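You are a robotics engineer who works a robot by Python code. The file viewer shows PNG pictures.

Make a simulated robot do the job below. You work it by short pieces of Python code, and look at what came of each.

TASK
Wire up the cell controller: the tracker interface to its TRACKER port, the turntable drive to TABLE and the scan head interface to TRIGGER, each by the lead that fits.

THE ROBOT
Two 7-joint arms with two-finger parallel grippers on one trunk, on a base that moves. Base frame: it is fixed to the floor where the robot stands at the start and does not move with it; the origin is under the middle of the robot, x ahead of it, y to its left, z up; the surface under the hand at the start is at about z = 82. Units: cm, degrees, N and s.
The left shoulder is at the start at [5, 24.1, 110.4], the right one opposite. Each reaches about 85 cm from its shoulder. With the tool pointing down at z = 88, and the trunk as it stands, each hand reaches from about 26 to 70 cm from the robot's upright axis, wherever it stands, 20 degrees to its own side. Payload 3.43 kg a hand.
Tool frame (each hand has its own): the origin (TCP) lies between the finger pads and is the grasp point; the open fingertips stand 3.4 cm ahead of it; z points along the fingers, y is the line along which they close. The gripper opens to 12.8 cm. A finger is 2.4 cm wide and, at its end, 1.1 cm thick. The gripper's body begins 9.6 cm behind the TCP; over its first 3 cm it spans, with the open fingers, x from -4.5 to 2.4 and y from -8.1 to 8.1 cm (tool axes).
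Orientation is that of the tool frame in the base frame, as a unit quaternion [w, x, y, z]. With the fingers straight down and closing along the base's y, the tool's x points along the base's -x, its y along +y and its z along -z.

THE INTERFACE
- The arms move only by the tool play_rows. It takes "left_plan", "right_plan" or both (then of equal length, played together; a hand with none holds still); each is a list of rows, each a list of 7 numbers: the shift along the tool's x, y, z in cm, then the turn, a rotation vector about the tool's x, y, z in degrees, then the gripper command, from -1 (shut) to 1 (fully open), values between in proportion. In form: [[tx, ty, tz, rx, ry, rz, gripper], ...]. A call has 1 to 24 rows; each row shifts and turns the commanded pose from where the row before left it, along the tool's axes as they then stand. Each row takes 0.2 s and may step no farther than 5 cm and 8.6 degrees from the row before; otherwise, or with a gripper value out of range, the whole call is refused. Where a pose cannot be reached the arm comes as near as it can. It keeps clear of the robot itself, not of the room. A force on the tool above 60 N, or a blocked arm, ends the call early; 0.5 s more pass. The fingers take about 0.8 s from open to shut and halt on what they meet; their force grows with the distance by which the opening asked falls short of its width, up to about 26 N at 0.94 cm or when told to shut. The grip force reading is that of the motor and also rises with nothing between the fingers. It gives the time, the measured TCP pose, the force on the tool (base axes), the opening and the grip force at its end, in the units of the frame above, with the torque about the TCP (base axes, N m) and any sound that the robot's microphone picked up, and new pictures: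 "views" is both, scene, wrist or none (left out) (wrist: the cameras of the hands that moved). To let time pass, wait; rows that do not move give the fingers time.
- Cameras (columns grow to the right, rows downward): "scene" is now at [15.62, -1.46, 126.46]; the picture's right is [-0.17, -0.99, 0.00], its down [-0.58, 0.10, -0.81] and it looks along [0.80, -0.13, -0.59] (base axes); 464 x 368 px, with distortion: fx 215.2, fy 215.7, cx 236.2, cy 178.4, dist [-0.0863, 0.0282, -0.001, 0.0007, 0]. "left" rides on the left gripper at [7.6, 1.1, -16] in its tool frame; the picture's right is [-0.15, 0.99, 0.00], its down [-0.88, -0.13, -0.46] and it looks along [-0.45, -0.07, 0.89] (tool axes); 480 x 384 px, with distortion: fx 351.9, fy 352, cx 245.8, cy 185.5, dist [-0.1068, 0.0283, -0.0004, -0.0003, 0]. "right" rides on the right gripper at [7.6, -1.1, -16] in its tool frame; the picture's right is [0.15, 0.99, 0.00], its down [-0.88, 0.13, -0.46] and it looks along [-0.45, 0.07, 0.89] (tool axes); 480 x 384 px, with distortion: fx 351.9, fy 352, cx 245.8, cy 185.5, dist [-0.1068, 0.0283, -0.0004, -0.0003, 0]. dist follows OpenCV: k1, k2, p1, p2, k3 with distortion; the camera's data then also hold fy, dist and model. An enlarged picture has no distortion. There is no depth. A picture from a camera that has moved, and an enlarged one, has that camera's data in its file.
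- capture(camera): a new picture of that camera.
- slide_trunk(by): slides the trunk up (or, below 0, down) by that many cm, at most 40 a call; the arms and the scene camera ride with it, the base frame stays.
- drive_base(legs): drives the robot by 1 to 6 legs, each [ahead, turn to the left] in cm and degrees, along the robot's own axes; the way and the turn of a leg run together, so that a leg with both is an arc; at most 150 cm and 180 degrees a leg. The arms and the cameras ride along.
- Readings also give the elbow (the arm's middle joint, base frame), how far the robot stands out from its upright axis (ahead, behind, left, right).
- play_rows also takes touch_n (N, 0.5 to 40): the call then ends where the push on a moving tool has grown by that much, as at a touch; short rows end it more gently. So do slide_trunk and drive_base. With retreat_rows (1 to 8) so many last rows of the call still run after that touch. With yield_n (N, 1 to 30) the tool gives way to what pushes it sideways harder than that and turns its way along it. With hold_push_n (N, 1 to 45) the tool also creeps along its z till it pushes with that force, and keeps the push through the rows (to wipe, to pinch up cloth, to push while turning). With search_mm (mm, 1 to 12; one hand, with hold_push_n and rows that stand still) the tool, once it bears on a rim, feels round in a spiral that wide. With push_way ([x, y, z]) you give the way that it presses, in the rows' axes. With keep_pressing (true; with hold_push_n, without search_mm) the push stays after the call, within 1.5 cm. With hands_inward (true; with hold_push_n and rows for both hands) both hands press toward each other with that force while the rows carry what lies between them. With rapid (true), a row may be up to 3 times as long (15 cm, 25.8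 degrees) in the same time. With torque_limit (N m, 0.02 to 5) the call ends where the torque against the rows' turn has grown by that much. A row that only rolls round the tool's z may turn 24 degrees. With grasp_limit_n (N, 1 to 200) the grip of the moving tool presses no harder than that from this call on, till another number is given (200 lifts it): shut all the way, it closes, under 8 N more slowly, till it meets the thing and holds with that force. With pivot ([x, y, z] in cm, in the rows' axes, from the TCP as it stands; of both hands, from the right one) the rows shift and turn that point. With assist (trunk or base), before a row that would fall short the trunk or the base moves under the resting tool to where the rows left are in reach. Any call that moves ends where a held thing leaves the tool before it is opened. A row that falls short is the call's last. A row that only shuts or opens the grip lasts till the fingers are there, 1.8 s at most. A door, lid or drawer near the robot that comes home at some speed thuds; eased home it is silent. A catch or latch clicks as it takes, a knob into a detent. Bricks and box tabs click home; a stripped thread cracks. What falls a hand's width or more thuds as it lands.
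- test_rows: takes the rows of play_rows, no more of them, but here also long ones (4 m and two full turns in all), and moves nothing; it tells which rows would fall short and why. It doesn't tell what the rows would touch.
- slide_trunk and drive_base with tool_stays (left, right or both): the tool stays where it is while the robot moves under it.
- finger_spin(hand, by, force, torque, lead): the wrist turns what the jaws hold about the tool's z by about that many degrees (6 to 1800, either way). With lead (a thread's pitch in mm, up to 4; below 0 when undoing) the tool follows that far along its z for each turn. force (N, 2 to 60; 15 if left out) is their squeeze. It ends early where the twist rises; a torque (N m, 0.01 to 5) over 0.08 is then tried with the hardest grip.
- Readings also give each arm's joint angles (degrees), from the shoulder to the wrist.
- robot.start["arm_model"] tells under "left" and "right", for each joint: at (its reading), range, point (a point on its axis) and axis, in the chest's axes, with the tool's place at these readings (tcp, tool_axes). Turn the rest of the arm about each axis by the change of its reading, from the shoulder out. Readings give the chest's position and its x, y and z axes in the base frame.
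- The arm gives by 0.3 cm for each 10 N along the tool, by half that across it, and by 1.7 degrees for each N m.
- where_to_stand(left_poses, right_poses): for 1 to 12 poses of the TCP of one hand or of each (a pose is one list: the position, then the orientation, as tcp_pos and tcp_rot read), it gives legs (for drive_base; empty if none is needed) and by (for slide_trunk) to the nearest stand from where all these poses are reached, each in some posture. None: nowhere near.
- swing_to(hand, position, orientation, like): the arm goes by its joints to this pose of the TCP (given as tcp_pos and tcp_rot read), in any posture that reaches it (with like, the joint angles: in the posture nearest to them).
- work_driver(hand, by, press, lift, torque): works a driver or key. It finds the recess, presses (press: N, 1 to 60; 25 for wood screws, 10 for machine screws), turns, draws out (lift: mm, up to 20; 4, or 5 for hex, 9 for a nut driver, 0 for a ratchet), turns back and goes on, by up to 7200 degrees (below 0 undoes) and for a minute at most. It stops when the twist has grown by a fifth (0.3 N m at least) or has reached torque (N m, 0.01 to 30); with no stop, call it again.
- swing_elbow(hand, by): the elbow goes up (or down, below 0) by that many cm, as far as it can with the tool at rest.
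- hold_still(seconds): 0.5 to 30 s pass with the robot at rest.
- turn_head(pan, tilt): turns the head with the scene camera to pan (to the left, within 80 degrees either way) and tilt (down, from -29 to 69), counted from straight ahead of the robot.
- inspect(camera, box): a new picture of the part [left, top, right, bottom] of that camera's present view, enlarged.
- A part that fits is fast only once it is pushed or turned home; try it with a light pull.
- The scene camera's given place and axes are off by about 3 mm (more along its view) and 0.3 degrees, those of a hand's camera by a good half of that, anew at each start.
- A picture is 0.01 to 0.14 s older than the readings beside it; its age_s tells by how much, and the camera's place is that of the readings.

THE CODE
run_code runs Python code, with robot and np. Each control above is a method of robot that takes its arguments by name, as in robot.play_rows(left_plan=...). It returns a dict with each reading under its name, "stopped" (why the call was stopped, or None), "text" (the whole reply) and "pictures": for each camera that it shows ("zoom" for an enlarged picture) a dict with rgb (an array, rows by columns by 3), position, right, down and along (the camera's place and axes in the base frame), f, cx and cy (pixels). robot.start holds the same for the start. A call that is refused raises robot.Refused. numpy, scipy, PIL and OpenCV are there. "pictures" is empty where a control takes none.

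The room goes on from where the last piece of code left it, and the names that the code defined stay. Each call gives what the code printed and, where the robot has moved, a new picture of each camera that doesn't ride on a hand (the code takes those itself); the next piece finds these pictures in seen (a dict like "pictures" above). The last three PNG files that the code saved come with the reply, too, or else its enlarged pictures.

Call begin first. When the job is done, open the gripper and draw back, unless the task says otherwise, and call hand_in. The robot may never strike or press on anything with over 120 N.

Request:
begin()

```text
The code runs in /workdir/runs/start0.
time_s: 0.0
left_tcp_pos: [34.77, 13.33, 119.19]
left_tcp_rot: [0.0, 0.0, 1.0, -0.001]
left_wrist_force: [0.2, 0.2, 0.6]
left_ft_torque: [-0.02, -0.01, -0.01]
left_opening: 12.8
left_finger_force: 0.2
left_joint angles: [131.3, 30.7, -81.7, 91.7, 129.9, -115.2, 73.0]
left_elbow: [25.55, 38.06, 128.88]
right_tcp_pos: [32.84, -17.61, 113.4]
right_tcp_rot: [0.0, 0.0, 1.0, -0.001]
right_wrist_force: [0.2, 0.0, -0.5]
right_ft_torque: [0.0, 0.0, -0.01]
right_opening: 12.8
right_finger_force: 0.1
right_joint angles: [120.8, 42.0, -73.6, 108.0, -53.5, 115.2, -102.1]
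right_elbow: [25.52, -43.71, 123.21]
trunk travel left (down, up): [-27.5, 12.6]
robot x, y, heading: [0.05, 0.1, -0.3]
stands out: [39.3, 28.0, 44.7, 50.1]
chest position: [0.02, -0.03, 110.27]
chest axes: [[1.0, 0.0, 0.0], [0.0, 1.0, 0.0], [0.0, 0.0, 1.0]]
head pan, tilt: [-9.6, 36.1]
at 0 s; pictures: scene
```

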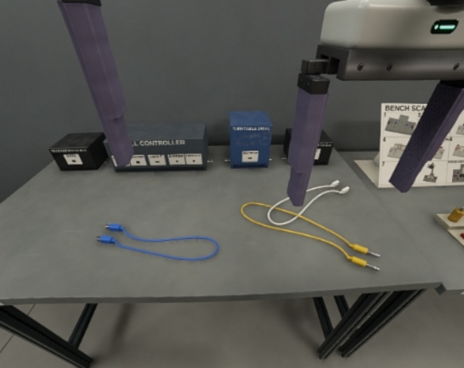

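```python
print(robot.start.keys())
print(robot.start['text'] if 'text' in robot.start else '')
print(robot.start['arm_model'])
from PIL import Image
def save(p,name):
    Image.fromarray(p['rgb']).save(name)
for i,b in enumerate([[40,100,220,200],[200,90,360,200]]):
    r=robot.inspect(camera='scene',box=b)
    print({k:v for k,v in r['pictures']['zoom'].items() if k!='rgb'}, r['pictures']['zoom']['rgb'].shape)
    save(r['pictures']['zoom'],f'z{i}.png')
r=robot.capture(camera='left'); save(r['pictures']['left'],'l.png')
print(r['text'])
```

```text
dict_keys(['stopped', 'text', 'time_s', 'left_tcp_pos', 'left_tcp_rot', 'left_wrist_force', 'left_ft_torque', 'left_opening', 'left_finger_force', 'left_joint angles', 'left_elbow', 'right_tcp_pos', 'right_tcp_rot', 'right_wrist_force', 'right_ft_torque', 'right_opening', 'right_finger_force', 'right_joint angles', 'right_elbow', 'trunk travel left (down, up)', 'robot x, y, heading', 'stands out', 'chest position', 'chest axes', 'head pan, tilt', 'pictures', 'arm_model'])
time_s: 0.0
left_tcp_pos: [34.77, 13.33, 119.19]
left_tcp_rot: [0.0, 0.0, 1.0, -0.001]
left_wrist_force: [0.2, 0.2, 0.6]
left_ft_torque: [-0.02, -0.01, -0.01]
left_opening: 12.8
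left_finger_force: 0.2
left_joint angles: [131.3, 30.7, -81.7, 91.7, 129.9, -115.2, 73.0]
left_elbow: [25.55, 38.06, 128.88]
right_tcp_pos: [32.84, -17.61, 113.4]
right_tcp_rot: [0.0, 0.0, 1.0, -0.001]
right_wrist_force: [0.2, 0.0, -0.5]
right_ft_torque: [0.0, 0.0, -0.01]
right_opening: 12.8
right_finger_force: 0.1
right_joint angles: [120.8, 42.0, -73.6, 108.0, -53.5, 115.2, -102.1]
right_elbow: [25.52, -43.71, 123.21]
trunk travel left (down, up): [-27.5, 12.6]
robot x, y, heading: [0.05, 0.1, -0.3]
stands out: [39.3, 28.0, 44.7, 50.1]
chest position: [0.02, -0.03, 110.27]
chest axes: [[1.0, 0.0, 0.0], [0.0, 1.0, 0.0], [0.0, 0.0, 1.0]]
head pan, tilt: [-9.6, 36.1]
{'left': {'at': [131.33, 30.74, -81.7, 91.71, 129.91, -115.17, 72.98], 'range': [[-66.0, 170.0], [-23.0, 147.0], [-147.0, 147.0], [2.0, 144.0], [-164.0, 164.0], [-115.0, 115.0], [-172.0, 172.0]], 'point': [[5.0, 17.67, 0.0], [5.0, 24.11, 0.0], [11.0, 28.87, 5.28], [25.58, 38.26, 18.48], [29.43, 30.92, 23.73], [34.83, 13.27, 32.4], [34.83, 13.27, 26.9]], 'axis': [[0.0, -1.0, 0.0], [-0.6604, 0.0, 0.7509], [-0.6454, -0.5111, -0.5677], [0.7089, -0.1241, -0.6943], [-0.2649, 0.8654, -0.4253], [-0.9562, -0.2927, 0.0], [0.0, 0.0, 1.0]], 'slides': [False, False, False, False, False, False, False], 'tcp': [34.83, 13.27, 8.8], 'tool_axes': [[-1.0, -0.0001, 0.0], [-0.0001, 1.0, 0.0], [0.0, 0.0, -1.0]]}, 'right': {'at': [120.78, 42.02, -73.63, 108.01, -53.53, 115.16, -102.14], 'range': [[-66.0, 170.0], [-23.0, 147.0], [-147.0, 147.0], [2.0, 144.0], [-164.0, 164.0], [-115.0, 115.0], [-172.0, 172.0]], 'point': [[5.0, -17.68, 0.0], [5.0, -24.12, 0.0], [10.94, -30.34, 3.54], [25.6, -43.44, 12.93], [28.89, -35.78, 18.08], [32.78, -17.73, 26.76], [32.78, -17.73, 21.26]], 'axis': [[0.0, -1.0, 0.0], [0.5117, 0.0, -0.8592], [0.6383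, -0.6694, 0.3801], [-0.653, -0.2094, 0.7278], [0.1903, 0.8848, 0.4253], [-0.9776, 0.2102, 0.0], [0.0, 0.0001, -1.0]], 'slides': [False, False, False, False, False, False, False], 'tcp': [32.78, -17.73, 3.16], 'tool_axes': [[-1.0, 0.0, 0.0], [0.0, 1.0, 0.0001], [0.0, 0.0001, -1.0]]}}
{'position': array([ 15.62,  -1.46, 126.46]), 'right': array([-0.1669, -0.986 ,  0.    ]), 'down': array([-0.5806,  0.0983, -0.8083]), 'along': array([ 0.7969, -0.1349, -0.5888]), 'f': 517.5, 'cx': 503.0, 'cy': 258.8, 'age_s': 0.106} (374, 464, 3)
{'position': array([ 15.62,  -1.46, 126.46]), 'right': array([-0.1669, -0.986 ,  0.    ]), 'down': array([-0.5806,  0.0983, -0.8083]), 'along': array([ 0.7969, -0.1349, -0.5888]), 'f': 604.6, 'cx': 103.3, 'cy': 283.9, 'age_s': 0.106} (374, 464, 3)
taken
at 0 s; pictures: z0.png, z1.png, l.png
```

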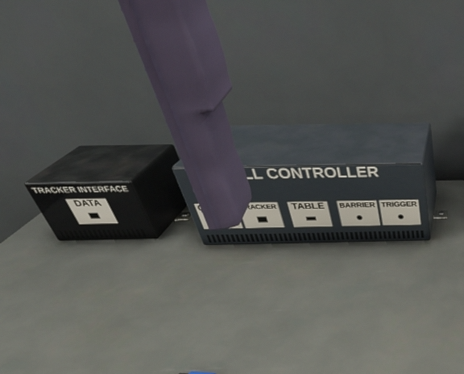

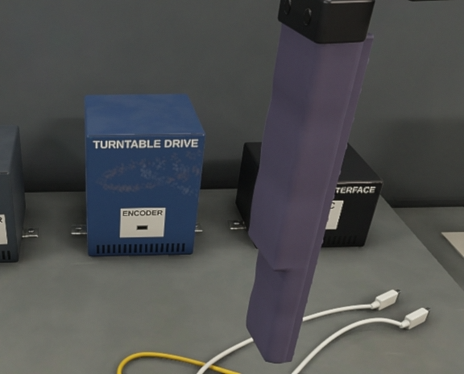

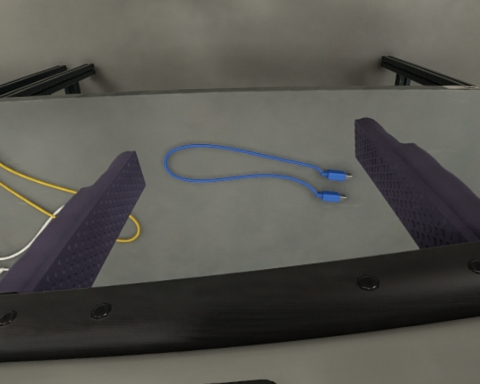

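```python
import cv2
from scipy.spatial.transform import Rotation as R
np.set_printoptions(precision=2,suppress=True)
def ray(p,u,v):
    fx=p['f']; fy=p.get('fy',fx)
    K=np.array([[fx,0,p['cx']],[0,fy,p['cy']],[0,0,1.]])
    if 'dist' in p and p['dist'] is not None:
        xy=cv2.undistortPoints(np.array([[[u,v]]],float),K,np.array(p['dist'],float))[0,0]
    else:
        xy=[(u-p['cx'])/fx,(v-p['cy'])/fy]
    d=np.array(p['along'])+xy[0]*np.array(p['right'])+xy[1]*np.array(p['down'])
    return np.array(p['position'],float),d/np.linalg.norm(d)
def onz(p,u,v,z=82):
    o,d=ray(p,u,v); return o+d*(z-o[2])/d[2]
def onx(p,u,v,x):
    o,d=ray(p,u,v); return o+d*(x-o[0])/d[0]
def proj(p,P):
    P=np.array(P,float)-np.array(p['position'])
    c=np.array([P@np.array(p['right']),P@np.array(p['down']),P@np.array(p['along'])])
    fx=p['f']; fy=p.get('fy',fx)
    K=np.array([[fx,0,p['cx']],[0,fy,p['cy']],[0,0,1.]])
    dist=np.array(p['dist'],float) if p.get('dist') is not None else np.zeros(5)
    return cv2.projectPoints(c.reshape(1,3),np.zeros(3),np.zeros(3),K,dist)[0][0,0]
def tri(obs):
    A=np.zeros((3,3));b=np.zeros(3);rs=[]
    for p,u,v in obs:
        o,d=ray(p,u,v);M=np.eye(3)-np.outer(d,d);A+=M;b+=M@o;rs.append((M,o))
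    X=np.linalg.solve(A,b)
    return X,[round(float(np.linalg.norm(M@(X-o))),2) for M,o in rs]
s0=robot.start['pictures']['scene']
print({k:v for k,v in s0.items() if k!='rgb'})
for n,uv in dict(blue1=(115,228),blue2=(107,240),blueloop=(219,248),y1=(359,248),y2=(357,261),yloop=(241,208),w1=(335,184),w2=(345,190),wloop=(268,215),trackerBL=(60,170),trackerBR=(98,169),ctlBL=(115,171),ctlBR=(206,170),ttBL=(231,167),ttBR=(268,167),scanBR=(328,165),edgeL=(0,298),edgeR=(440,284)).items():
    print(n,onz(s0,*uv))
for i,b in enumerate([[85,205,145,255],[330,230,390,280],[310,165,370,215]]):
    r=robot.inspect(camera='scene',box=b)
    save(r['pictures']['zoom'],f'z{i}.png')
```

```text
{'position': array([ 15.62,  -1.46, 126.46]), 'right': array([-0.17, -0.99,  0.  ]), 'down': array([-0.58,  0.1 , -0.81]), 'along': array([ 0.8 , -0.13, -0.59]), 'f': 215.2, 'cx': 236.2, 'cy': 178.4, 'fy': 215.7, 'dist': array([-0.09,  0.03, -0.  ,  0.  ,  0.  ]), 'model': 'radial', 'age_s': 0.106}
blue1 [58.66 24.83 82.  ]
blue2 [54.71 25.84 82.  ]
blueloop [48.01 -2.67 82.  ]
y1 [ 41.72 -36.85  82.  ]
y2 [ 38.52 -34.16  82.  ]
yloop [ 60.93 -10.57  82.  ]
w1 [ 66.87 -44.63  82.  ]
w2 [ 63.26 -46.26  82.  ]
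wloop [ 56.81 -17.64  82.  ]
trackerBL [92.67 55.39 82.  ]
trackerBR [90.73 40.07 82.  ]
ctlBL [88.09 32.83 82.  ]
ctlBR [82.88 -1.47 82.  ]
ttBL [ 83.33 -10.93  82.  ]
ttBR [ 81.   -24.75  82.  ]
scanBR [ 78.52 -48.39  82.  ]
edgeL [42.49 43.61 82.  ]
edgeR [ 29.83 -48.88  82.  ]
at 0 s; pictures: z0.png, z1.png, z2.png
```

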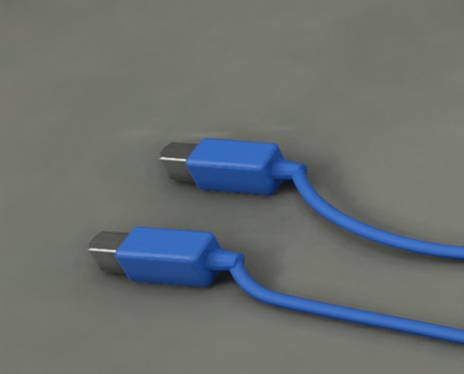

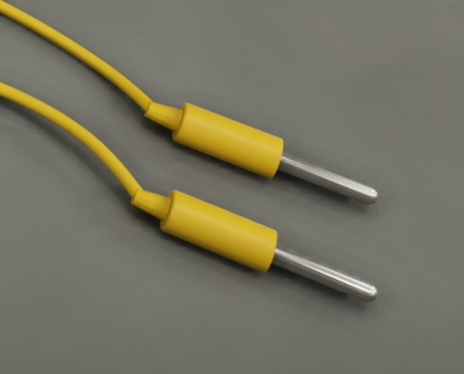

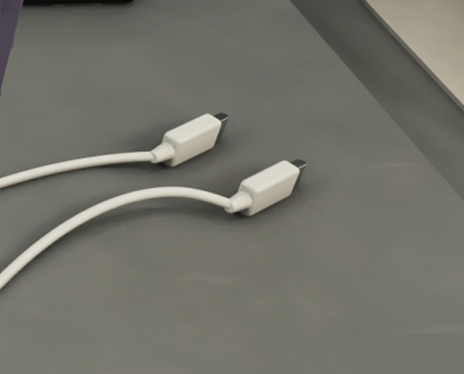

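```python
from scipy.spatial.transform import Slerp
S={'last':robot.start,'grip':{'left':1.0,'right':1.0}}
def upd(r):
    if 'left_tcp_pos' in r: S['last']=r
    return r
def q2R(q): return R.from_quat([q[1],q[2],q[3],q[0]])
def R2q(Rm):
    q=Rm.as_quat(); return [float(q[3]),float(q[0]),float(q[1]),float(q[2])]
def pose(h):
    r=S['last']; return np.array(r[h+'_tcp_pos'],float),q2R(r[h+'_tcp_rot'])
R0=R.from_matrix(np.diag([-1.,1,-1]))
def ori(head,lean,roll=0):
    return R.from_euler('z',head,degrees=True)*R.from_euler('x',roll,degrees=True)*R.from_euler('y',-lean,degrees=True)*R0
def rows_between(p0,Ra,p1,Rb,g,step=3.0,ang=7.0,n=None):
    p1=np.array(p1,float)
    rv=(Ra.inv()*Rb).as_rotvec()
    if n is None: n=max(1,int(np.ceil(np.linalg.norm(p1-p0)/step)),int(np.ceil(np.degrees(np.linalg.norm(rv))/ang)))
    rows=[];Rc=Ra
    for i in range(n):
        t=Rc.inv().apply((p1-p0)/n)
        rows.append([float(x) for x in t]+[float(x) for x in np.degrees(rv/n)]+[float(g)])
        Rc=Rc*R.from_rotvec(rv/n)
    return rows
def brief(r,h=None):
    for k in ([h] if h else ['left','right']):
        p=np.array(r[k+'_tcp_pos']);Rm=q2R(r[k+'_tcp_rot'])
        e=(Rm*R0.inv()).as_euler('ZXY',degrees=True)
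        print(k,'p',p,'head/roll/lean',np.array([e[0],e[1],-e[2]]),'F',r[k+'_wrist_force'],'open',r[k+'_opening'],'gf',r[k+'_finger_force'],'J',r[k+'_joint angles'],'elb',r[k+'_elbow'])
    print('t',r['time_s'],'stopped:',r['stopped'])
def play(h,rows,**kw):
    r=None
    for i in range(0,len(rows),24):
        r=upd(robot.play_rows(**{h+'_plan':rows[i:i+24]},**kw))
        if r['stopped']: break
    S['grip'][h]=rows[-1][6]
    return r
def goto(h,p1,Rb=None,g=None,step=3.0,ang=7.0,quiet=False,**kw):
    p0,Ra=pose(h)
    if Rb is None: Rb=Ra
    if g is None: g=S['grip'][h]
    r=play(h,rows_between(p0,Ra,p1,Rb,g,step,ang),**kw)
    if not quiet or r['stopped']: brief(r,h)
    e=np.linalg.norm(pose(h)[0]-np.array(p1)); ea=np.degrees((pose(h)[1].inv()*Rb).magnitude())
    if e>0.3 or ea>1.5: print('  ERR',round(e,2),round(ea,2), r['text'][:400])
    return r
def test(h,wps,start=None):
    p0,Ra=start if start else pose(h);rows=[]
    for p1,Rb in wps:
        rows+=rows_between(p0,Ra,p1,Rb,S['grip'][h],n=1);p0,Ra=np.array(p1,float),Rb
    r=robot.test_rows(**{h+'_plan':rows}); print(r['text']); return r
def cap(c,name=None,flip=False):
    p=robot.capture(camera=c)['pictures'][c]
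    if name: save(p,name)
    return p
def zoom(c,box,name=None):
    p=robot.inspect(camera=c,box=[int(round(b)) for b in box])['pictures']['zoom']
    if name: save(p,name)
    return p
test('left',[([58,30,105],ori(0,35))])
test('right',[([55,-30,105],ori(-8,35))])
```

```text
every row is in reach
every row is in reach
at 0 s; pictures: scene
```

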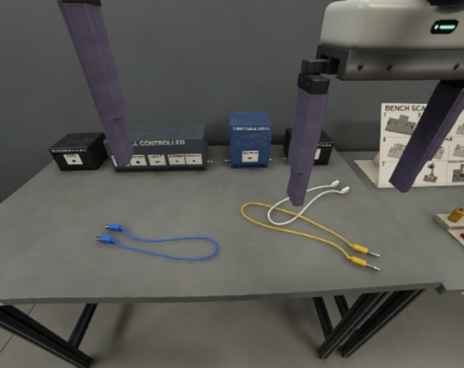

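```python
goto('left',[62,33,102],ori(-5,40))
goto('right',[60,-33,102],ori(-8,40))
L1=cap('left','l.png');R1=cap('right','r.png')
```

```text
left p [ 62.18  33.01 101.95] head/roll/lean [-5.15 -0.09 39.81] F [-0.7, -0.2, -0.1] open 12.8 gf 0.1 J [111.8, 58.9, -102.1, 94.2, 80.6, -61.6, 34.0] elb [21.21, 49.45, 116.71]
t 3.1 stopped: None
right p [ 59.97 -33.32 102.19] head/roll/lean [-7.94  0.32 39.97] F [-0.4, 0.1, 0.0] open 12.8 gf 0.0 J [108.2, 59.2, -95.7, 101.2, -109.9, 72.4, -126.7] elb [21.89, -49.94, 115.61]
t 6.2 stopped: None
  ERR 0.37 0.33 time_s: 6.2
left_tcp_pos: [62.18, 33.0, 101.93]
left_tcp_rot: [0.341, 0.042, 0.939, -0.016]
left_wrist_force: [0.1, -0.5, -0.9]
left_ft_torque: [0.02, -0.03, 0.0]
left_opening: 12.8
left_finger_force: 0.0
left_joint angles: [113.3, 58.8, -104.2, 94.4, 81.1, -60.7, 34.3]
left_elbow: [21.47, 49.36, 117.28]
right_tcp_pos: [59.97, -33.32, 102.19]
right_tcp_rot: [0.341, 0.066, 0.937, -0.021]
right_wris
at 6 s; pictures: scene, l.png, r.png
```

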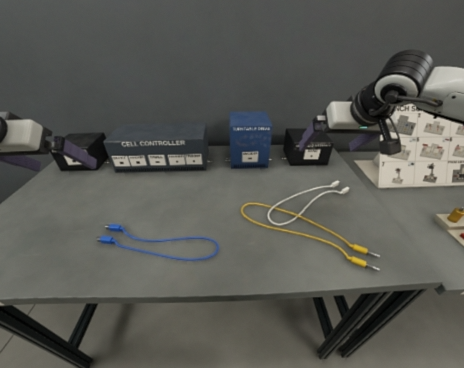

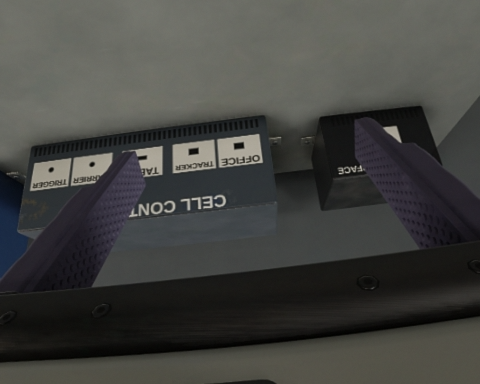

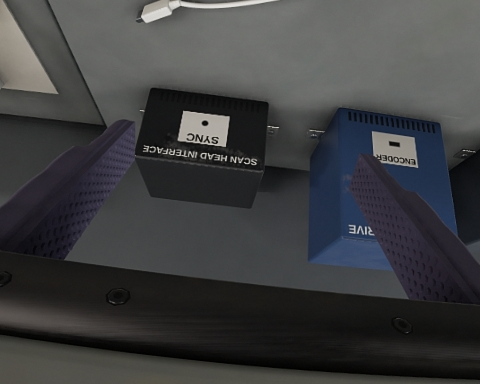

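```python
Za=zoom('left',[165,125,270,185],'z0.png')
Zb=zoom('right',[365,120,425,175],'z1.png')
Zc=zoom('scene',[105,140,210,180],'z2.png')
```

```text
at 6 s; pictures: z0.png, z1.png, z2.png
```

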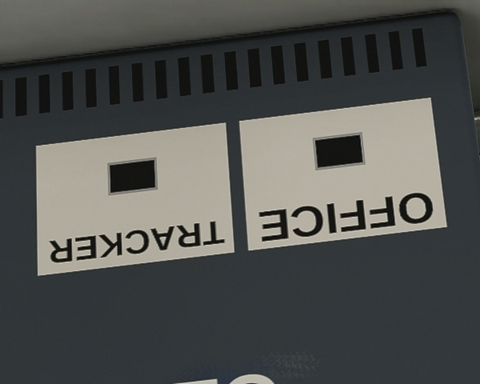

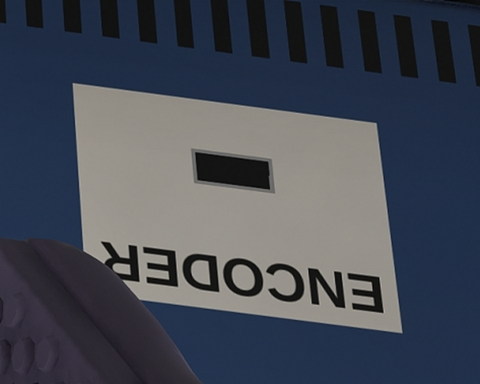

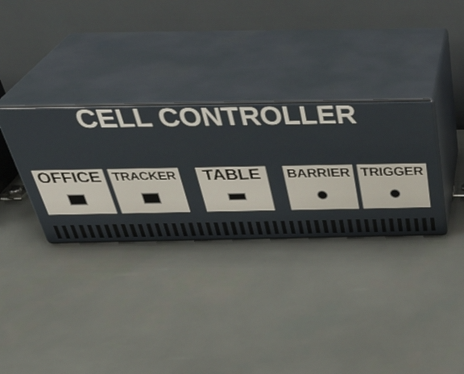

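```python
print('tracker',tri([(Za,132.5,175.5),(Zc,151,198.5)]))
print('office',tri([(Za,339,151),(Zc,77,200)]))
print('trigger',tri([(L1,51.5,170),(Zc,395,193.5)]))
print('barrier',tri([(L1,92,164),(Zc,322,195)]))
Zd=zoom('scene',[225,135,335,175],'z0.png')
Ze=zoom('right',[170,95,240,155],'z1.png')
Zf=zoom('scene',[45,130,115,180],'z2.png')
```

```text
tracker (array([85.79, 22.71, 86.14]), [0.02, 0.02])
office (array([86.59, 28.77, 86.14]), [0.02, 0.02])
trigger (array([83.32,  2.54, 86.13]), [0.03, 0.03])
barrier (array([83.97,  8.61, 86.15]), [0.02, 0.02])
at 6 s; pictures: z0.png, z1.png, z2.png
```

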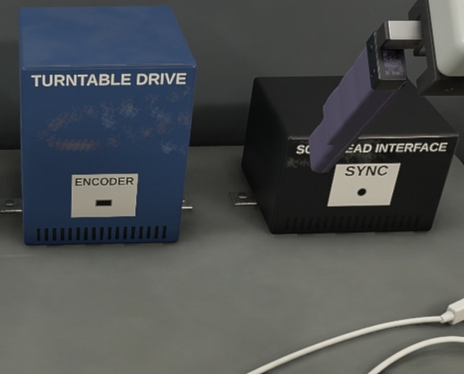

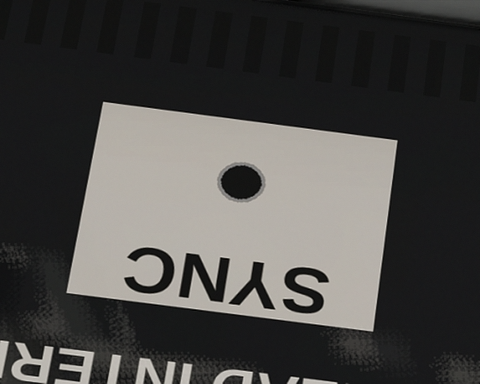

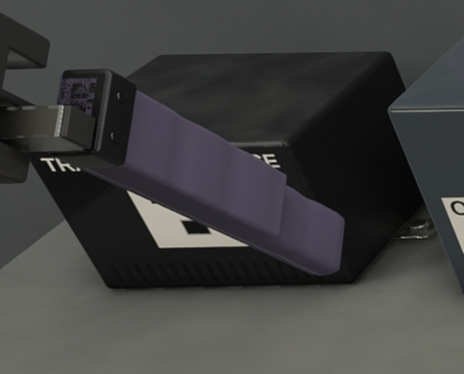

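```python
print('encoder',tri([(Zb,233,171),(Zd,104,203)]))
print('sync',tri([(Ze,241,182),(Zd,362,192)]))
print('table',onx(Zc,237,196.5,84.9))
test('left',[([55,22,97],ori(0,10)),([56,24,97],ori(80,20))])
goto('left',[56,25,95],ori(0,10))
L2=cap('left','l.png')
Zg=zoom('scene',[45,130,115,180],'z2.png')
```

```text
encoder (array([ 79.58, -17.26,  87.56]), [0.16, 0.16])
sync (array([ 76.81, -39.26,  88.14]), [0.2, 0.2])
table [84.9  15.64 86.18]
every row is in reach
left p [55.98 25.06 94.98] head/roll/lean [0.12 0.1  9.98] F [0.0, 0.6, -0.6] open 12.8 gf 0.0 J [109.0, 42.1, -104.4, 85.4, 97.3, -82.5, 42.1] elb [28.09, 43.59, 117.92]
t 7.6 stopped: None
at 8 s; pictures: scene, l.png, z2.png
```

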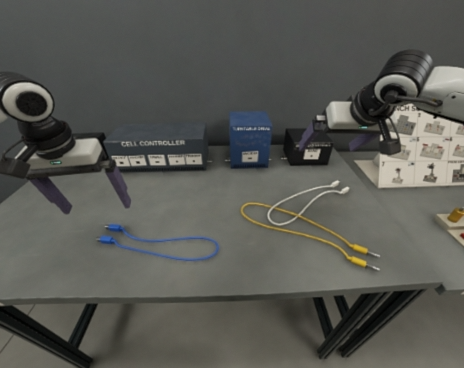

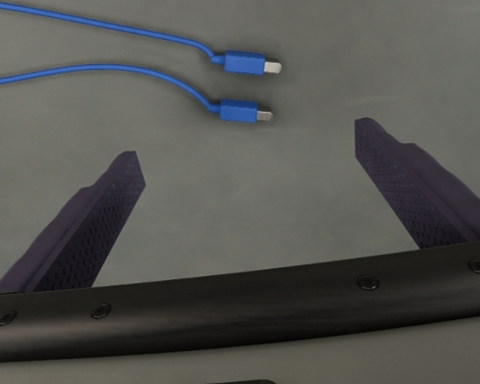

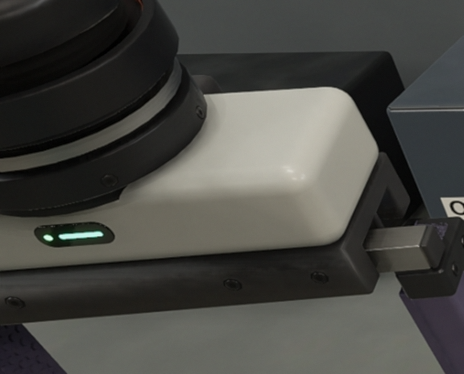

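```python
Z1=zoom('left',[205,40,295,130],'z0.png')
Z2=zoom('scene',[90,215,135,252],'z1.png')
```

```text
at 8 s; pictures: z0.png, z1.png
```

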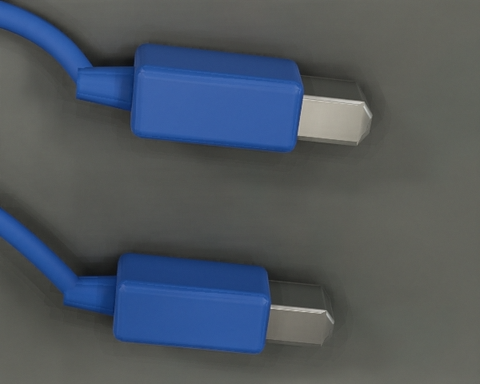

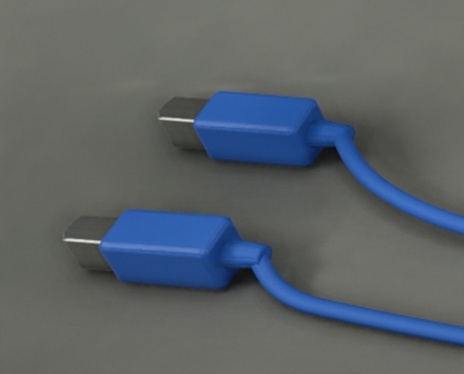

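```python
for n,a,b in [('nb',(139,68),(208,252)),('nf',(302,84),(101,246)),('ff',(296,152),(123,210)),('fb',(133,135),(228,216)),('nose near top',(363,102),(65,238)),('nose far top',(357,145),(80,216)),('bot nb',(138,44),(222,290)),('bot nf',(297,60),(120,282)),('relief end',(78,83),(268,255))]:
    print(n,tri([(Z1,*a),(Z2,*b)]))
print()
for n,a,b in [('nb',(120,281),(296,133)),('nf',(270,294),(196,126)),('ff',(263,353),(214,92)),('fb',(114,340),(314,98)),('nose near top',(326,311),(160,119)),('nose far top',(321,345),(175,98)),('relief end',(66,290),(352,131))]:
    print(n,tri([(Z1,*a),(Z2,*b)]))
```

```text
nb (array([53.13, 24.27, 83.45]), [0.16, 0.16])
nf (array([53.82, 27.07, 83.44]), [0.14, 0.14])
ff (array([54.96, 26.86, 83.48]), [0.1, 0.1])
fb (array([54.18, 24.01, 83.58]), [0.11, 0.11])
nose near top (array([54.3 , 28.12, 83.39]), [0.13, 0.13])
nose far top (array([55.03, 27.97, 83.38]), [0.1, 0.1])
bot nb (array([53.02, 24.29, 82.12]), [0.08, 0.08])
bot nf (array([53.8 , 27.09, 82.01]), [0.12, 0.12])
relief end (array([53.41, 23.11, 82.72]), [0.14, 0.14])

nb (array([57.05, 23.21, 83.29]), [0.16, 0.16])
nf (array([57.77, 26.02, 83.28]), [0.17, 0.17])
ff (array([58.86, 25.76, 83.48]), [0.11, 0.11])
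fb (array([58.11, 22.92, 83.52]), [0.12, 0.12])
nose near top (array([58.27, 27.08, 83.26]), [0.13, 0.13])
nose far top (array([58.98, 26.91, 83.28]), [0.14, 0.14])
relief end (array([57.37, 22.04, 82.71]), [0.21, 0.21])
at 8 s; pictures: none, as the robot has not moved
```

```python
def onplane(p,u,v,P0,n):
    o,d=ray(p,u,v); n=np.array(n,float); return o+d*((np.array(P0)-o)@n)/(d@n)
nC=np.array([np.cos(np.radians(-7.1)),np.sin(np.radians(-7.1)),0])
for uv in [(110,165),(155,159),(156,186),(110,192)]: print(onplane(Za,*uv,[85.79,22.71,86.14],nC))
for uv in [(195,152),(269,162),(271,190),(197,180)]: print(onplane(Zb,*uv,[79.58,-17.26,87.56],nC))
def zoomat(c,P,half,name=None):
    p=cap(c); u,v=proj(p,P); H,W=p['rgb'].shape[:2]
    hw=half*W/H
    b=[u-hw,v-half,u+hw,v+half]
    if b[0]<0: b[2]-=b[0]; b[0]=0
    if b[1]<0: b[3]-=b[1]; b[1]=0
    if b[2]>W: b[0]-=b[2]-W; b[2]=W
    if b[3]>H: b[1]-=b[3]-H; b[3]=H
    return zoom(c,b,name)
goto('left',[59,25,91],ori(0,-15))
Z3=zoomat('left',[56,25.5,83],50,'z0.png')
goto('left',[48,27,96],ori(-10,30))
goto('left',[46,27,92],ori(-10,55))
Z4=zoomat('left',[56,25.5,83],45,'z1.png')
```

```text
[85.71 22.06 85.68]
[85.87 23.39 85.66]
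[85.87 23.38 86.56]
[85.71 22.03 86.58]
[ 79.5  -17.94  87.46]
[ 79.66 -16.65  87.47]
[ 79.65 -16.66  88.02]
[ 79.49 -17.95  88.01]
left p [58.93 24.93 91.23] head/roll/lean [ -0.1   -0.13 -14.93] F [0.1, 0.3, -1.0] open 12.8 gf 0.2 J [97.2, 14.6, -105.6, 29.2, 109.1, -103.9, 13.9] elb [35.36, 30.27, 113.65]
t 9.1 stopped: None
left p [48.05 26.96 96.01] head/roll/lean [-9.9   0.3  30.22] F [0.2, 0.1, 0.0] open 12.8 gf 0.0 J [116.0, 67.9, -107.0, 123.9, 79.6, -69.9, 48.5] elb [17.17, 51.95, 115.28]
t 11.0 stopped: None
left p [45.92 27.04 91.82] head/roll/lean [-10.05   0.04  54.72] F [0.6, 0.1, 0.1] open 12.8 gf 0.1 J [101.0, 84.0, -113.8, 142.8, 28.9, -52.1, 71.4] elb [9.97, 54.47, 110.12]
t 12.2 stopped: None
at 12 s; pictures: scene, z0.png, z1.png
```

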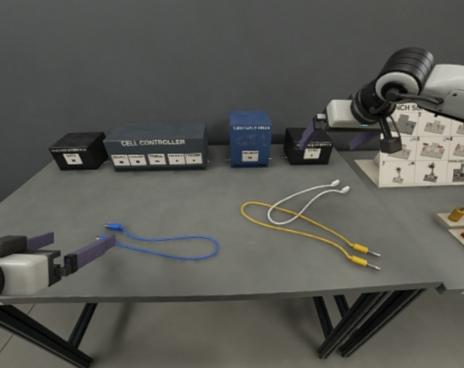

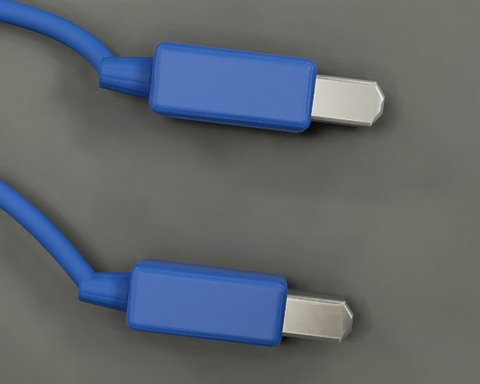

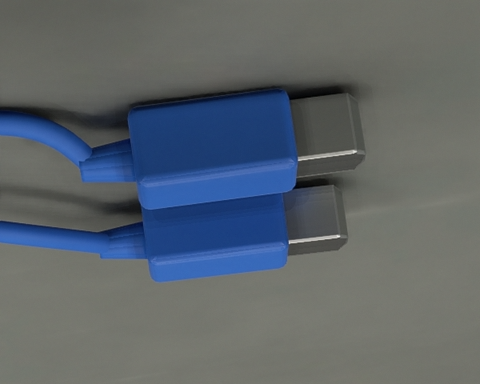

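```python
for n,a,b in [('nose near top tip',(376,82),(357,152)),('nose near top base',(316,76),(297,158)),('nose far top tip',(372,126),(355,171)),('body nb',(160,47),(141,181)),('body nf',(314,63),(294,162)),('body fb',(152,108),(143,207)),('body ff',(306,124),(294,190))]:
    print(n,tri([(Z3,*a),(Z4,*b)]))
for uv in [(155,77),(313,96),(237,47),(231,122),(345,77),(341,125),(384,105),(100,73)]: print(uv,onz(Z3,*uv,83.5))
print()
for uv in [(129,296),(285,312),(209,268),(204,339),(315,296),(311,338),(352,321),(80,287)]: print(uv,onz(Z3,*uv,83.5))
hd=np.radians(76); nn=np.array([np.sin(hd),-np.cos(hd),0])
P,_=tri([(Z3,376,82),(Z4,357,152)])
print(onplane(Z4,349,93,P,nn),onplane(Z4,357,152,P,nn))
P=P-0.25*nn
print(onplane(Z4,210,95,P,nn),onplane(Z4,216,174,P,nn))
```

```text
nose near top tip (array([54.37, 28.17, 83.46]), [0.07, 0.07])
nose near top base (array([54.1 , 27.11, 83.43]), [0.07, 0.07])
nose far top tip (array([55.13, 28.  , 83.48]), [0.07, 0.07])
body nb (array([53.2 , 24.37, 83.59]), [0.08, 0.08])
body nf (array([53.88, 27.09, 83.59]), [0.08, 0.08])
body fb (array([54.23, 24.06, 83.62]), [0.09, 0.09])
body ff (array([54.93, 26.82, 83.66]), [0.06, 0.06])
(155, 77) [53.72 24.28 83.5 ]
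(313, 96) [54.46 27.08 83.5 ]
(237, 47) [53.41 25.83 83.5 ]
(231, 122) [54.7  25.54 83.5 ]
(345, 77) [54.21 27.69 83.5 ]
(341, 125) [55.04 27.52 83.5 ]
(384, 105) [54.8  28.33 83.5 ]
(100, 73) [53.5  23.29 83.5 ]

(129, 296) [57.58 23.18 83.5 ]
(285, 312) [58.29 26.06 83.5 ]
(209, 268) [57.27 24.76 83.5 ]
(204, 339) [58.59 24.47 83.5 ]
(315, 296) [58.07 26.66 83.5 ]
(311, 338) [58.84 26.48 83.5 ]
(352, 321) [58.63 27.28 83.5 ]
(80, 287) [57.29 22.29 83.5 ]
[54.35 28.12 82.29] [54.35 28.11 83.46]
[53.49 25.7  82.13] [53.47 25.62 83.66]
at 12 s; pictures: none, as the robot has not moved
```

```python
goto('left',[50,35,104],ori(0,40))
goto('left',[66,46,100],ori(-5,40))
Z5=zoomat('left',[90,47,87],50,'z0.png')
goto('left',[52,30,112],ori(0,20))
Z6=zoomat('scene',[90,47,87],25,'z1.png')
r=upd(robot.turn_head(pan=0,tilt=69)); save(r['pictures']['scene'],'z2.png'); Sdown=r['pictures']['scene']
print(r['text'])
```

```text
left p [ 49.97  34.98 104.06] head/roll/lean [-0.26 -0.39 39.88] F [0.1, -0.3, 1.0] open 12.8 gf 0.1 J [120.5, 77.4, -99.8, 120.3, 78.6, -74.5, 44.7] elb [12.57, 54.13, 114.42]
t 13.8 stopped: None
left p [65.92 46.07 99.93] head/roll/lean [-4.67  0.23 39.91] F [0.7, 0.9, -0.3] open 12.8 gf 0.0 J [106.1, 61.1, -100.4, 71.1, 92.1, -56.3, 5.8] elb [21.38, 50.26, 114.62]
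t 15.8 stopped: None
left p [ 51.93  29.94 112.09] head/roll/lean [ 0.25  0.07 20.39] F [1.3, 0.0, -0.5] open 12.8 gf 0.1 J [127.3, 51.3, -98.4, 90.5, 100.4, -94.8, 39.0] elb [21.96, 46.85, 122.99]
t 18.0 stopped: None
time_s: 19.3
left_tcp_pos: [51.94, 29.95, 112.12]
left_tcp_rot: [0.177, -0.002, 0.984, 0.0]
left_wrist_force: [-0.8, -0.2, 0.0]
left_ft_torque: [-0.02, -0.04, 0.01]
left_opening: 12.8
left_finger_force: 0.0
left_joint angles: [127.3, 51.4, -98.4, 90.4, 100.5, -94.8, 38.8]
left_elbow: [21.96, 46.85, 122.99]
right_tcp_pos: [60.03, -33.13, 102.27]
right_tcp_rot: [0.341, 0.066, 0.938, -0.021]
right_wrist_force: [0.3, 0.0, 0.5]
right_ft_torque: [-0.03, -0.02, 0.03]
right_opening: 12.8
right_finger_force: 0.1
right_joint angles: [108.3, 59.2, -95.7, 101.3, -110.0, 72.4, -126.7]
right_elbow: [21.93, -49.69, 115.8]
trunk travel left (down, up): [-27.5, 12.6]
robot x, y, heading: [0.05, 0.1, -0.3]
stands out: [64.0, 28.0, 53.7, 56.2]
chest position: [0.03, -0.07, 110.53]
chest axes: [[1.0, 0.0, 0.0], [0.0, 1.0, 0.0], [0.0, 0.0, 1.0]]
head pan, tilt: [0.0, 68.7]
at 19 s; pictures: scene, z0.png, z1.png, z2.png
```

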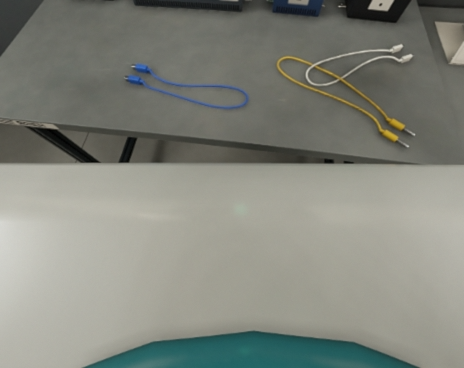

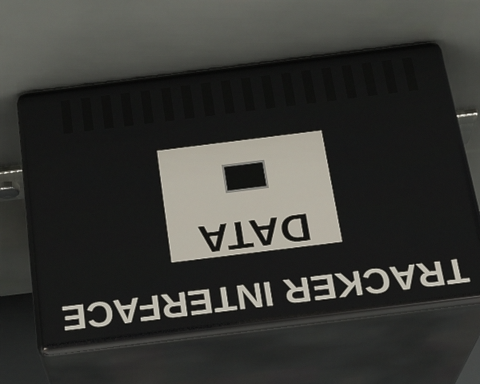

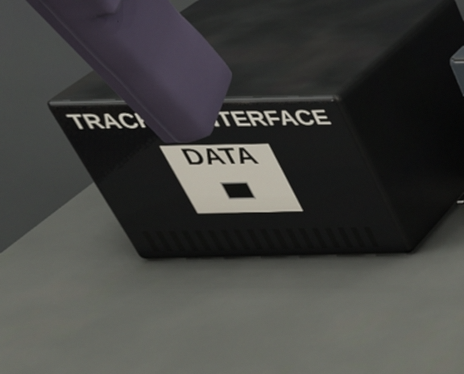

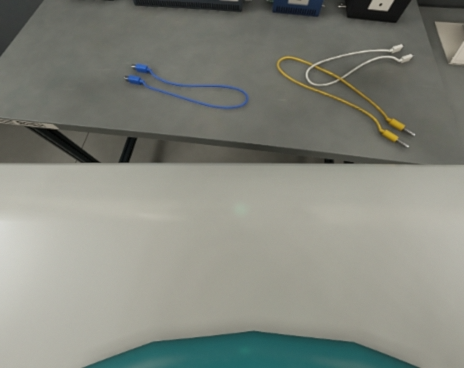

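```python
r=upd(robot.turn_head(pan=10,tilt=38))
print('data',tri([(Z5,245,175.5),(Z6,238,190)]))
for n,a,b in [('bl',(322,130),(197,212)),('br',(157,151),(303,211)),('tl',(342,242),(160,146)),('tr',(171,262),(273,145))]:
    print(n,tri([(Z5,*a),(Z6,*b)]))
PD,_=tri([(Z5,245,175.5),(Z6,238,190)])
def ps(p,Rm): return [float(x) for x in p]+R2q(Rm)
def tcp_for(P,Rm,d=2.6): return np.array(P)-Rm.apply([0,0,d])
for lean in (20,35):
    Ri=ori(-7.1,lean)
    for n,P in [('data',PD),('tracker',[85.8,22.7,86.14]),('table',[84.9,15.6,86.15])]:
        r=robot.where_to_stand(left_poses=[ps(tcp_for(np.array(P)-1.0*nC,Ri),Ri)]); print(lean,n,r['text'])
r=robot.where_to_stand(right_poses=[ps([55,29,85.6],ori(76,0))]); print(r['text'])
```

```text
data (array([90.53, 47.34, 86.33]), [0.14, 0.14])
bl (array([90.92, 50.15, 84.95]), [0.16, 0.16])
br (array([90.16, 44.5 , 84.95]), [0.11, 0.11])
tl (array([90.99, 50.14, 89.13]), [0.1, 0.1])
tr (array([90.45, 44.47, 88.99]), [0.06, 0.06])
20 data legs: [[0.0, 33.7], [27.04, 0.0], [0.0, -48.7]]
by: 0.0
20 tracker legs: [[22.5, 0.0]]
by: 0.0
20 table legs: [[22.5, 0.0]]
by: 0.0
35 data legs: [[0.0, 33.7], [27.04, 0.0], [0.0, -33.7]]
by: 0.0
35 tracker legs: [[22.5, 0.0]]
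by: 0.0
35 table legs: [[0.0, -26.6], [16.77, 0.0], [0.0, 26.6]]
by: 0.0
legs: [[0.0, 33.7], [27.04, 0.0], [0.0, -33.7]]
by: 0.0
at 21 s; pictures: scene
```

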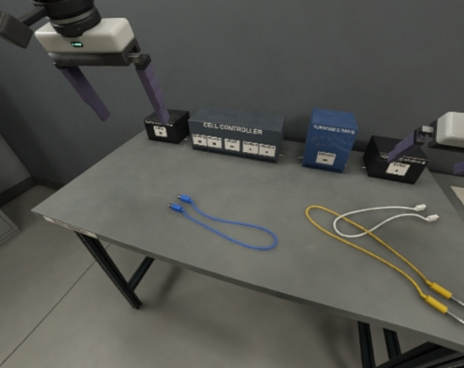

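```python
test('left',[([50,25,112],ori(80,10)),([45,22,112],ori(160,15))])
test('left',[([50,25,112],ori(-80,10)),([45,22,112],ori(-160,15))])
```

```text
left hand would fall short: row 2 (row 2: joint 3, 7 at its end (1 is at the shoulder); short by 0.9 cm and 11.0 degrees; another posture of the arm reaches the last pose; with assist the robot looks for a place from which the rows are in reach)
every row is in reach
at 21 s; pictures: scene
```

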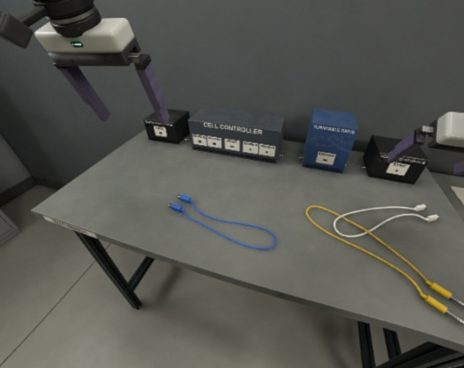

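```python
goto('left',[50,25,110],ori(-80,10))
goto('left',[42,26,106],ori(-150,22))
Lb=cap('left','l.png')
print(Lb['position'],Lb['along'])
```

```text
left p [ 50.06  25.   110.06] head/roll/lean [-80.69  -0.63   9.71] F [-0.1, 1.1, 0.3] open 12.8 gf 0.0 J [119.2, 43.0, -93.1, 76.3, 114.8, -104.3, -42.2] elb [25.98, 43.53, 121.99]
t 23.5 stopped: None
left p [ 42.01  25.9  105.95] head/roll/lean [-149.29    0.63   21.7 ] F [0.6, 0.6, 0.0] open 12.8 gf 0.0 J [113.7, 48.8, -93.1, 83.6, 126.1, -112.8, -105.4] elb [25.22, 46.16, 118.98]
t 26.2 stopped: None
[ 53.41  31.81 117.96] [-0.67 -0.33 -0.66]
at 26 s; pictures: scene, l.png
```

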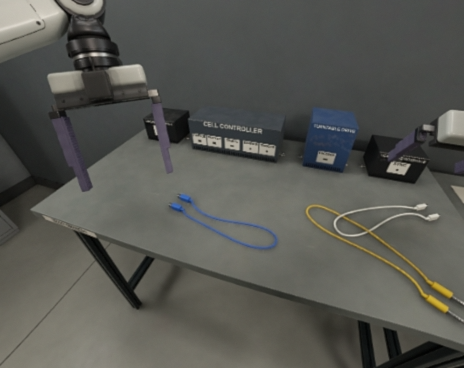

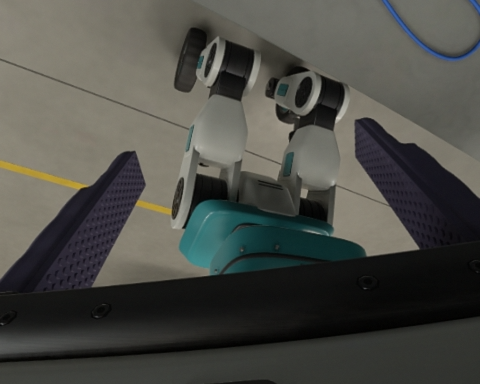

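```python
test('left',[([32,36,98],ori(-125,40))])
goto('left',[32,36,98],ori(-125,40))
Lc=cap('left','l.png')
print(Lc['position'],Lc['along'])
im=Lc['rgb'].copy()
for z in (70,82,95):
  for x in (0,10,20):
    u,v=proj(Lc,[x,0,z]); cv2.circle(im,(int(u),int(v)),2,(255,0,0),-1); cv2.putText(im,f'{x},{z}',(int(u)+3,int(v)),0,0.35,(255,255,0))
Image.fromarray(cv2.resize(im,None,fx=2,fy=2)).save('l.png')
```

```text
every row is in reach
left p [31.99 36.18 98.05] head/roll/lean [-124.73   -0.4    40.06] F [0.5, 0.1, 0.7] open 12.8 gf 0.0 J [106.1, 80.9, -97.7, 96.1, 133.1, -108.9, -99.8] elb [11.55, 54.23, 111.83]
t 27.8 stopped: None
[ 42.22  48.75 105.28] [-0.58 -0.71 -0.39]
at 28 s; pictures: scene, l.png
```

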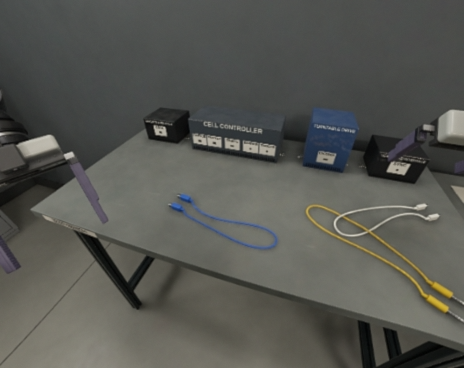

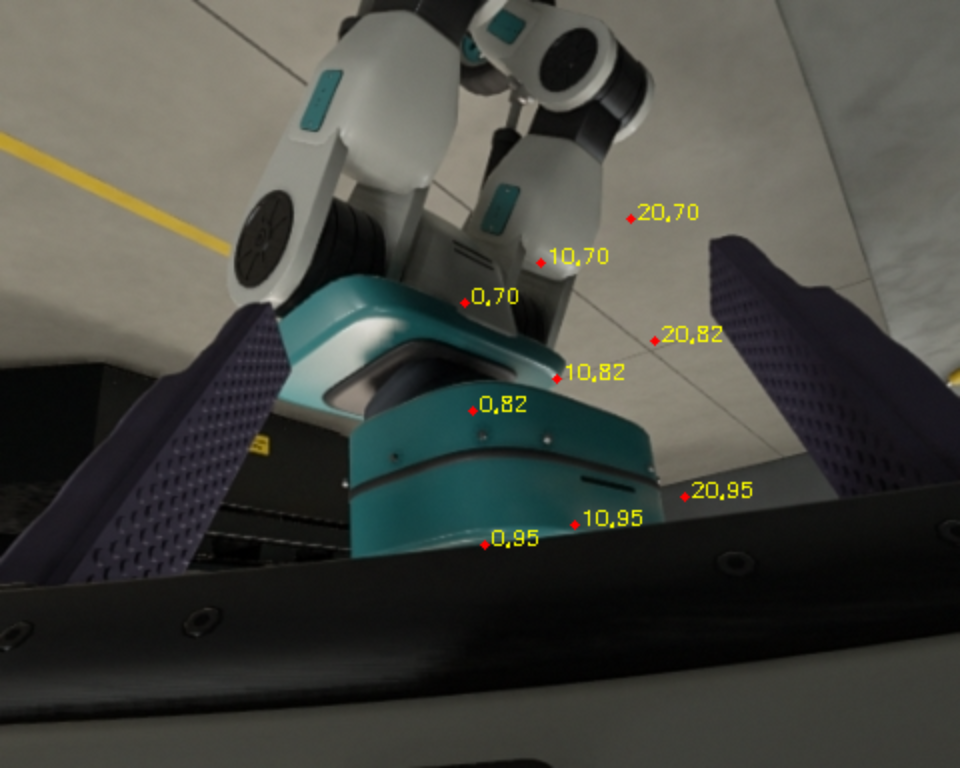

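```python
sc=seen['scene']
print(onz(sc,32,209),onz(sc,250,275),onz(sc,463,339), onz(sc,137,308,0))
goto('left',[42,28,106],ori(-70,15))
goto('left',[40,22,106],ori(0,10))
goto('right',[40,-22,106],ori(0,10))
r=upd(robot.drive_base(legs=[[0,50.7],[28.4,0],[0,-57.8]]))
print(r['text'])
```

```text
[45.87 68.39 82.  ] [38.6   2.61 82.  ] [ 32.88 -35.76  82.  ] [50.7  63.39  0.  ]
left p [ 42.03  27.89 105.91] head/roll/lean [-70.34   0.2   15.05] F [-0.7, 0.5, -0.1] open 12.8 gf 0.0 J [122.8, 64.4, -95.8, 104.1, 117.0, -96.0, -26.4] elb [17.88, 51.21, 118.5]
t 30.0 stopped: None
left p [ 39.77  22.01 106.22] head/roll/lean [ 0.47  0.07 10.21] F [-0.9, 0.1, 0.3] open 12.8 gf 0.0 J [130.5, 52.2, -100.7, 115.0, 112.2, -94.7, 62.2] elb [20.75, 47.33, 123.63]
t 32.7 stopped: None
  ERR 0.32 0.52 time_s: 32.7
left_tcp_pos: [39.77, 22.01, 106.22]
left_tcp_rot: [0.089, -0.004, 0.996, 0.001]
left_wrist_force: [-0.9, 0.1, 0.3]
left_ft_torque: [-0.02, 0.0, -0.01]
left_opening: 12.8
left_finger_force: 0.0
left_joint angles: [130.5, 52.2, -100.7, 115.0, 112.2, -94.7, 62.2]
left_elbow: [20.75, 47.33, 123.63]
right_tcp_pos: [60.02, -33.11, 102.29]
right_tcp_rot: [0.341, 0.066, 0.937, -0.021]
right_
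right p [ 39.81 -21.99 105.71] head/roll/lean [ 0.22 -0.13 10.1 ] F [0.7, 0.9, -0.2] open 12.8 gf 0.1 J [118.8, 52.7, -87.1, 115.3, -71.8, 101.1, -115.6] elb [22.83, -47.59, 120.22]
t 34.8 stopped: None
  ERR 0.35 0.27 time_s: 34.8
left_tcp_pos: [39.79, 22.0, 106.21]
left_tcp_rot: [0.089, -0.001, 0.996, 0.001]
left_wrist_force: [0.4, -0.6, 0.4]
left_ft_torque: [-0.01, 0.04, 0.01]
left_opening: 12.8
left_finger_force: 0.1
left_joint angles: [130.6, 52.2, -100.6, 114.8, 112.4, -94.8, 61.9]
left_elbow: [20.94, 47.49, 123.51]
right_tcp_pos: [39.81, -21.99, 105.71]
right_tcp_rot: [0.088, -0.002, 0.996, -0.001]
right_
time_s: 41.7
left_tcp_pos: [60.39, 39.39, 106.15]
left_tcp_rot: [0.087, 0.057, 0.995, -0.003]
left_wrist_force: [0.1, 0.0, 0.0]
left_ft_torque: [-0.03, -0.02, 0.01]
left_opening: 12.8
left_finger_force: 0.1
left_joint angles: [131.5, 51.8, -101.9, 114.6, 112.8, -94.3, 61.7]
left_elbow: [44.18, 66.99, 123.52]
right_tcp_pos: [55.19, -4.22, 105.65]
right_tcp_rot: [0.087, 0.06, 0.994, -0.006]
right_wrist_force: [-0.7, -0.1, 0.8]
right_ft_torque: [0.0, 0.0, 0.04]
right_opening: 12.8
right_finger_force: 0.0
right_joint angles: [118.8, 52.7, -87.1, 115.3, -71.9, 101.2, -115.0]
right_elbow: [35.52, -27.77, 120.26]
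trunk travel left (down, up): [-27.4, 12.7]
robot x, y, heading: [18.1, 22.1, -6.7]
stands out: [42.7, 28.0, 53.7, 53.6]
chest position: [18.12, 22.0, 110.36]
chest axes: [[0.9934, -0.1147, 0.0], [0.1147, 0.9934, -0.0001], [0.0, 0.0001, 1.0]]
head pan, tilt: [10.1, 37.9]
at 42 s; pictures: scene
```

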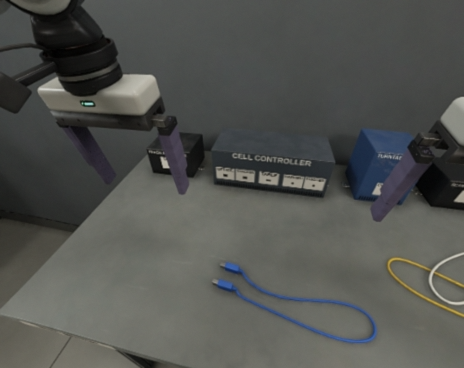

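```python
test('right',[([55,15,100],ori(45,0)),([55,29,92],ori(76,0)),([55,29,85.6],ori(76,0)),([59,28,85.6],ori(76,0)),([57,22,97],ori(40,0)),([58,18,99],ori(-7,0,45))])
Ri=ori(-7.1,30)
test('left',[([55,26,99],ori(-7,30,-45)),([70,35,95],Ri),(tcp_for(PD-1.5*nC,Ri),Ri),(tcp_for(np.array([85.8,22.7,86.14])-1.5*nC,Ri),Ri),(tcp_for(np.array([84.9,15.6,86.14])-1.5*nC,Ri),Ri)])
H=np.array([58,22,97.]);e=nC
RA=ori(-7.1,0,45);RB=ori(-7.1,30,-45)
pA=tcp_for(H+2.9*e,RA,2.7);pB=tcp_for(H-0.3*e,RB,2.6)
r=robot.test_rows(left_plan=rows_between(*pose('left'),pB,RB,-0.7,n=1),right_plan=rows_between(*pose('right'),pA,RA,-0.8,n=1));print(r['text'])
```

```text
right hand would fall short: row 2, 3, 4 (row 2: the arm would meet the other arm; short by 1.1 cm and 2.0 degrees; another posture of the arm reaches the last pose; with assist the robot looks for a place from which the rows are in reach)
left hand would fall short: row 1, 2 (row 1: joint 4 at its end (1 is at the shoulder); short by 3.1 cm and 9.0 degrees; another posture of the arm reaches the last pose; with assist the robot looks for a place from which the rows are in reach)
left hand would fall short: row 1 (row 1: joint 4 at its end (1 is at the shoulder); short by 1.0 cm and 3.0 degrees; the last pose is in reach with the trunk moved by -5.0 cm; with assist the robot looks for a place from which the rows are in reach)
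at 42 s; pictures: scene
```

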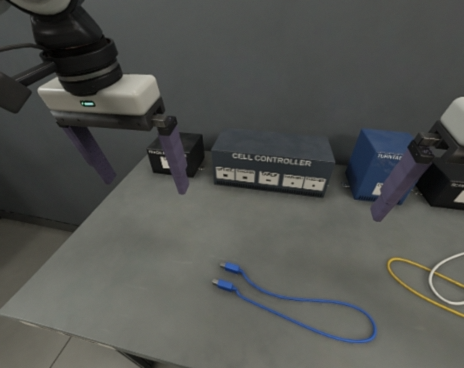

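```python
def gcmd(w): return float(np.clip(w/12.8*2-1,-1,1))
H=np.array([65,18,97.]);e=nC
pA=tcp_for(H+2.9*e,RA,2.7);pB=tcp_for(H-0.3*e,RB,2.6)
r=robot.test_rows(left_plan=rows_between(*pose('left'),pB,RB,gcmd(3),n=1),right_plan=rows_between(*pose('right'),pA,RA,gcmd(0.8),n=1));print(r['text'])
goto('left',[66,40,100],ori(-7,10),g=gcmd(3))
goto('right',[60,12,104],ori(70,0),g=gcmd(2))
Fr=zoomat('scene',pose('right')[0],45,'z0.png')
Fl=cap('left','l.png'); Frr=cap('right','r.png')
```

```text
every row is in reach
left p [65.84 40.03 99.88] head/roll/lean [-7.02  0.04 10.  ] F [-0.6, -1.0, -0.2] open 2.96 gf 0.1 J [122.0, 51.3, -105.6, 109.6, 103.4, -87.1, 55.5] elb [46.39, 66.45, 121.07]
t 42.7 stopped: None
right p [ 59.66  10.72 104.13] head/roll/lean [63.34 -0.44  0.94] F [-0.4, 0.4, 0.0] open 2.03 gf 0.0 J [96.3, 19.4, -65.7, 93.7, -82.1, 114.9, -172.6] elb [48.91, -14.29, 114.31]
t 45.5 stopped: None
  ERR 1.33 6.74 time_s: 45.5
left_tcp_pos: [65.89, 40.08, 99.95]
left_tcp_rot: [0.089, 0.061, 0.994, -0.006]
left_wrist_force: [0.6, 0.2, 0.0]
left_ft_torque: [-0.01, -0.05, -0.03]
left_opening: 2.96
left_finger_force: 0.0
left_joint angles: [122.0, 51.5, -105.7, 109.8, 103.3, -87.0, 55.7]
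left_elbow: [46.4, 66.36, 120.97]
right_tcp_pos: [59.66, 10.72, 104.13]
right_tcp_rot: [0.009, -0.525, 0.851, 0.001]
right_wr
at 45 s; pictures: scene, z0.png, l.png, r.png
```

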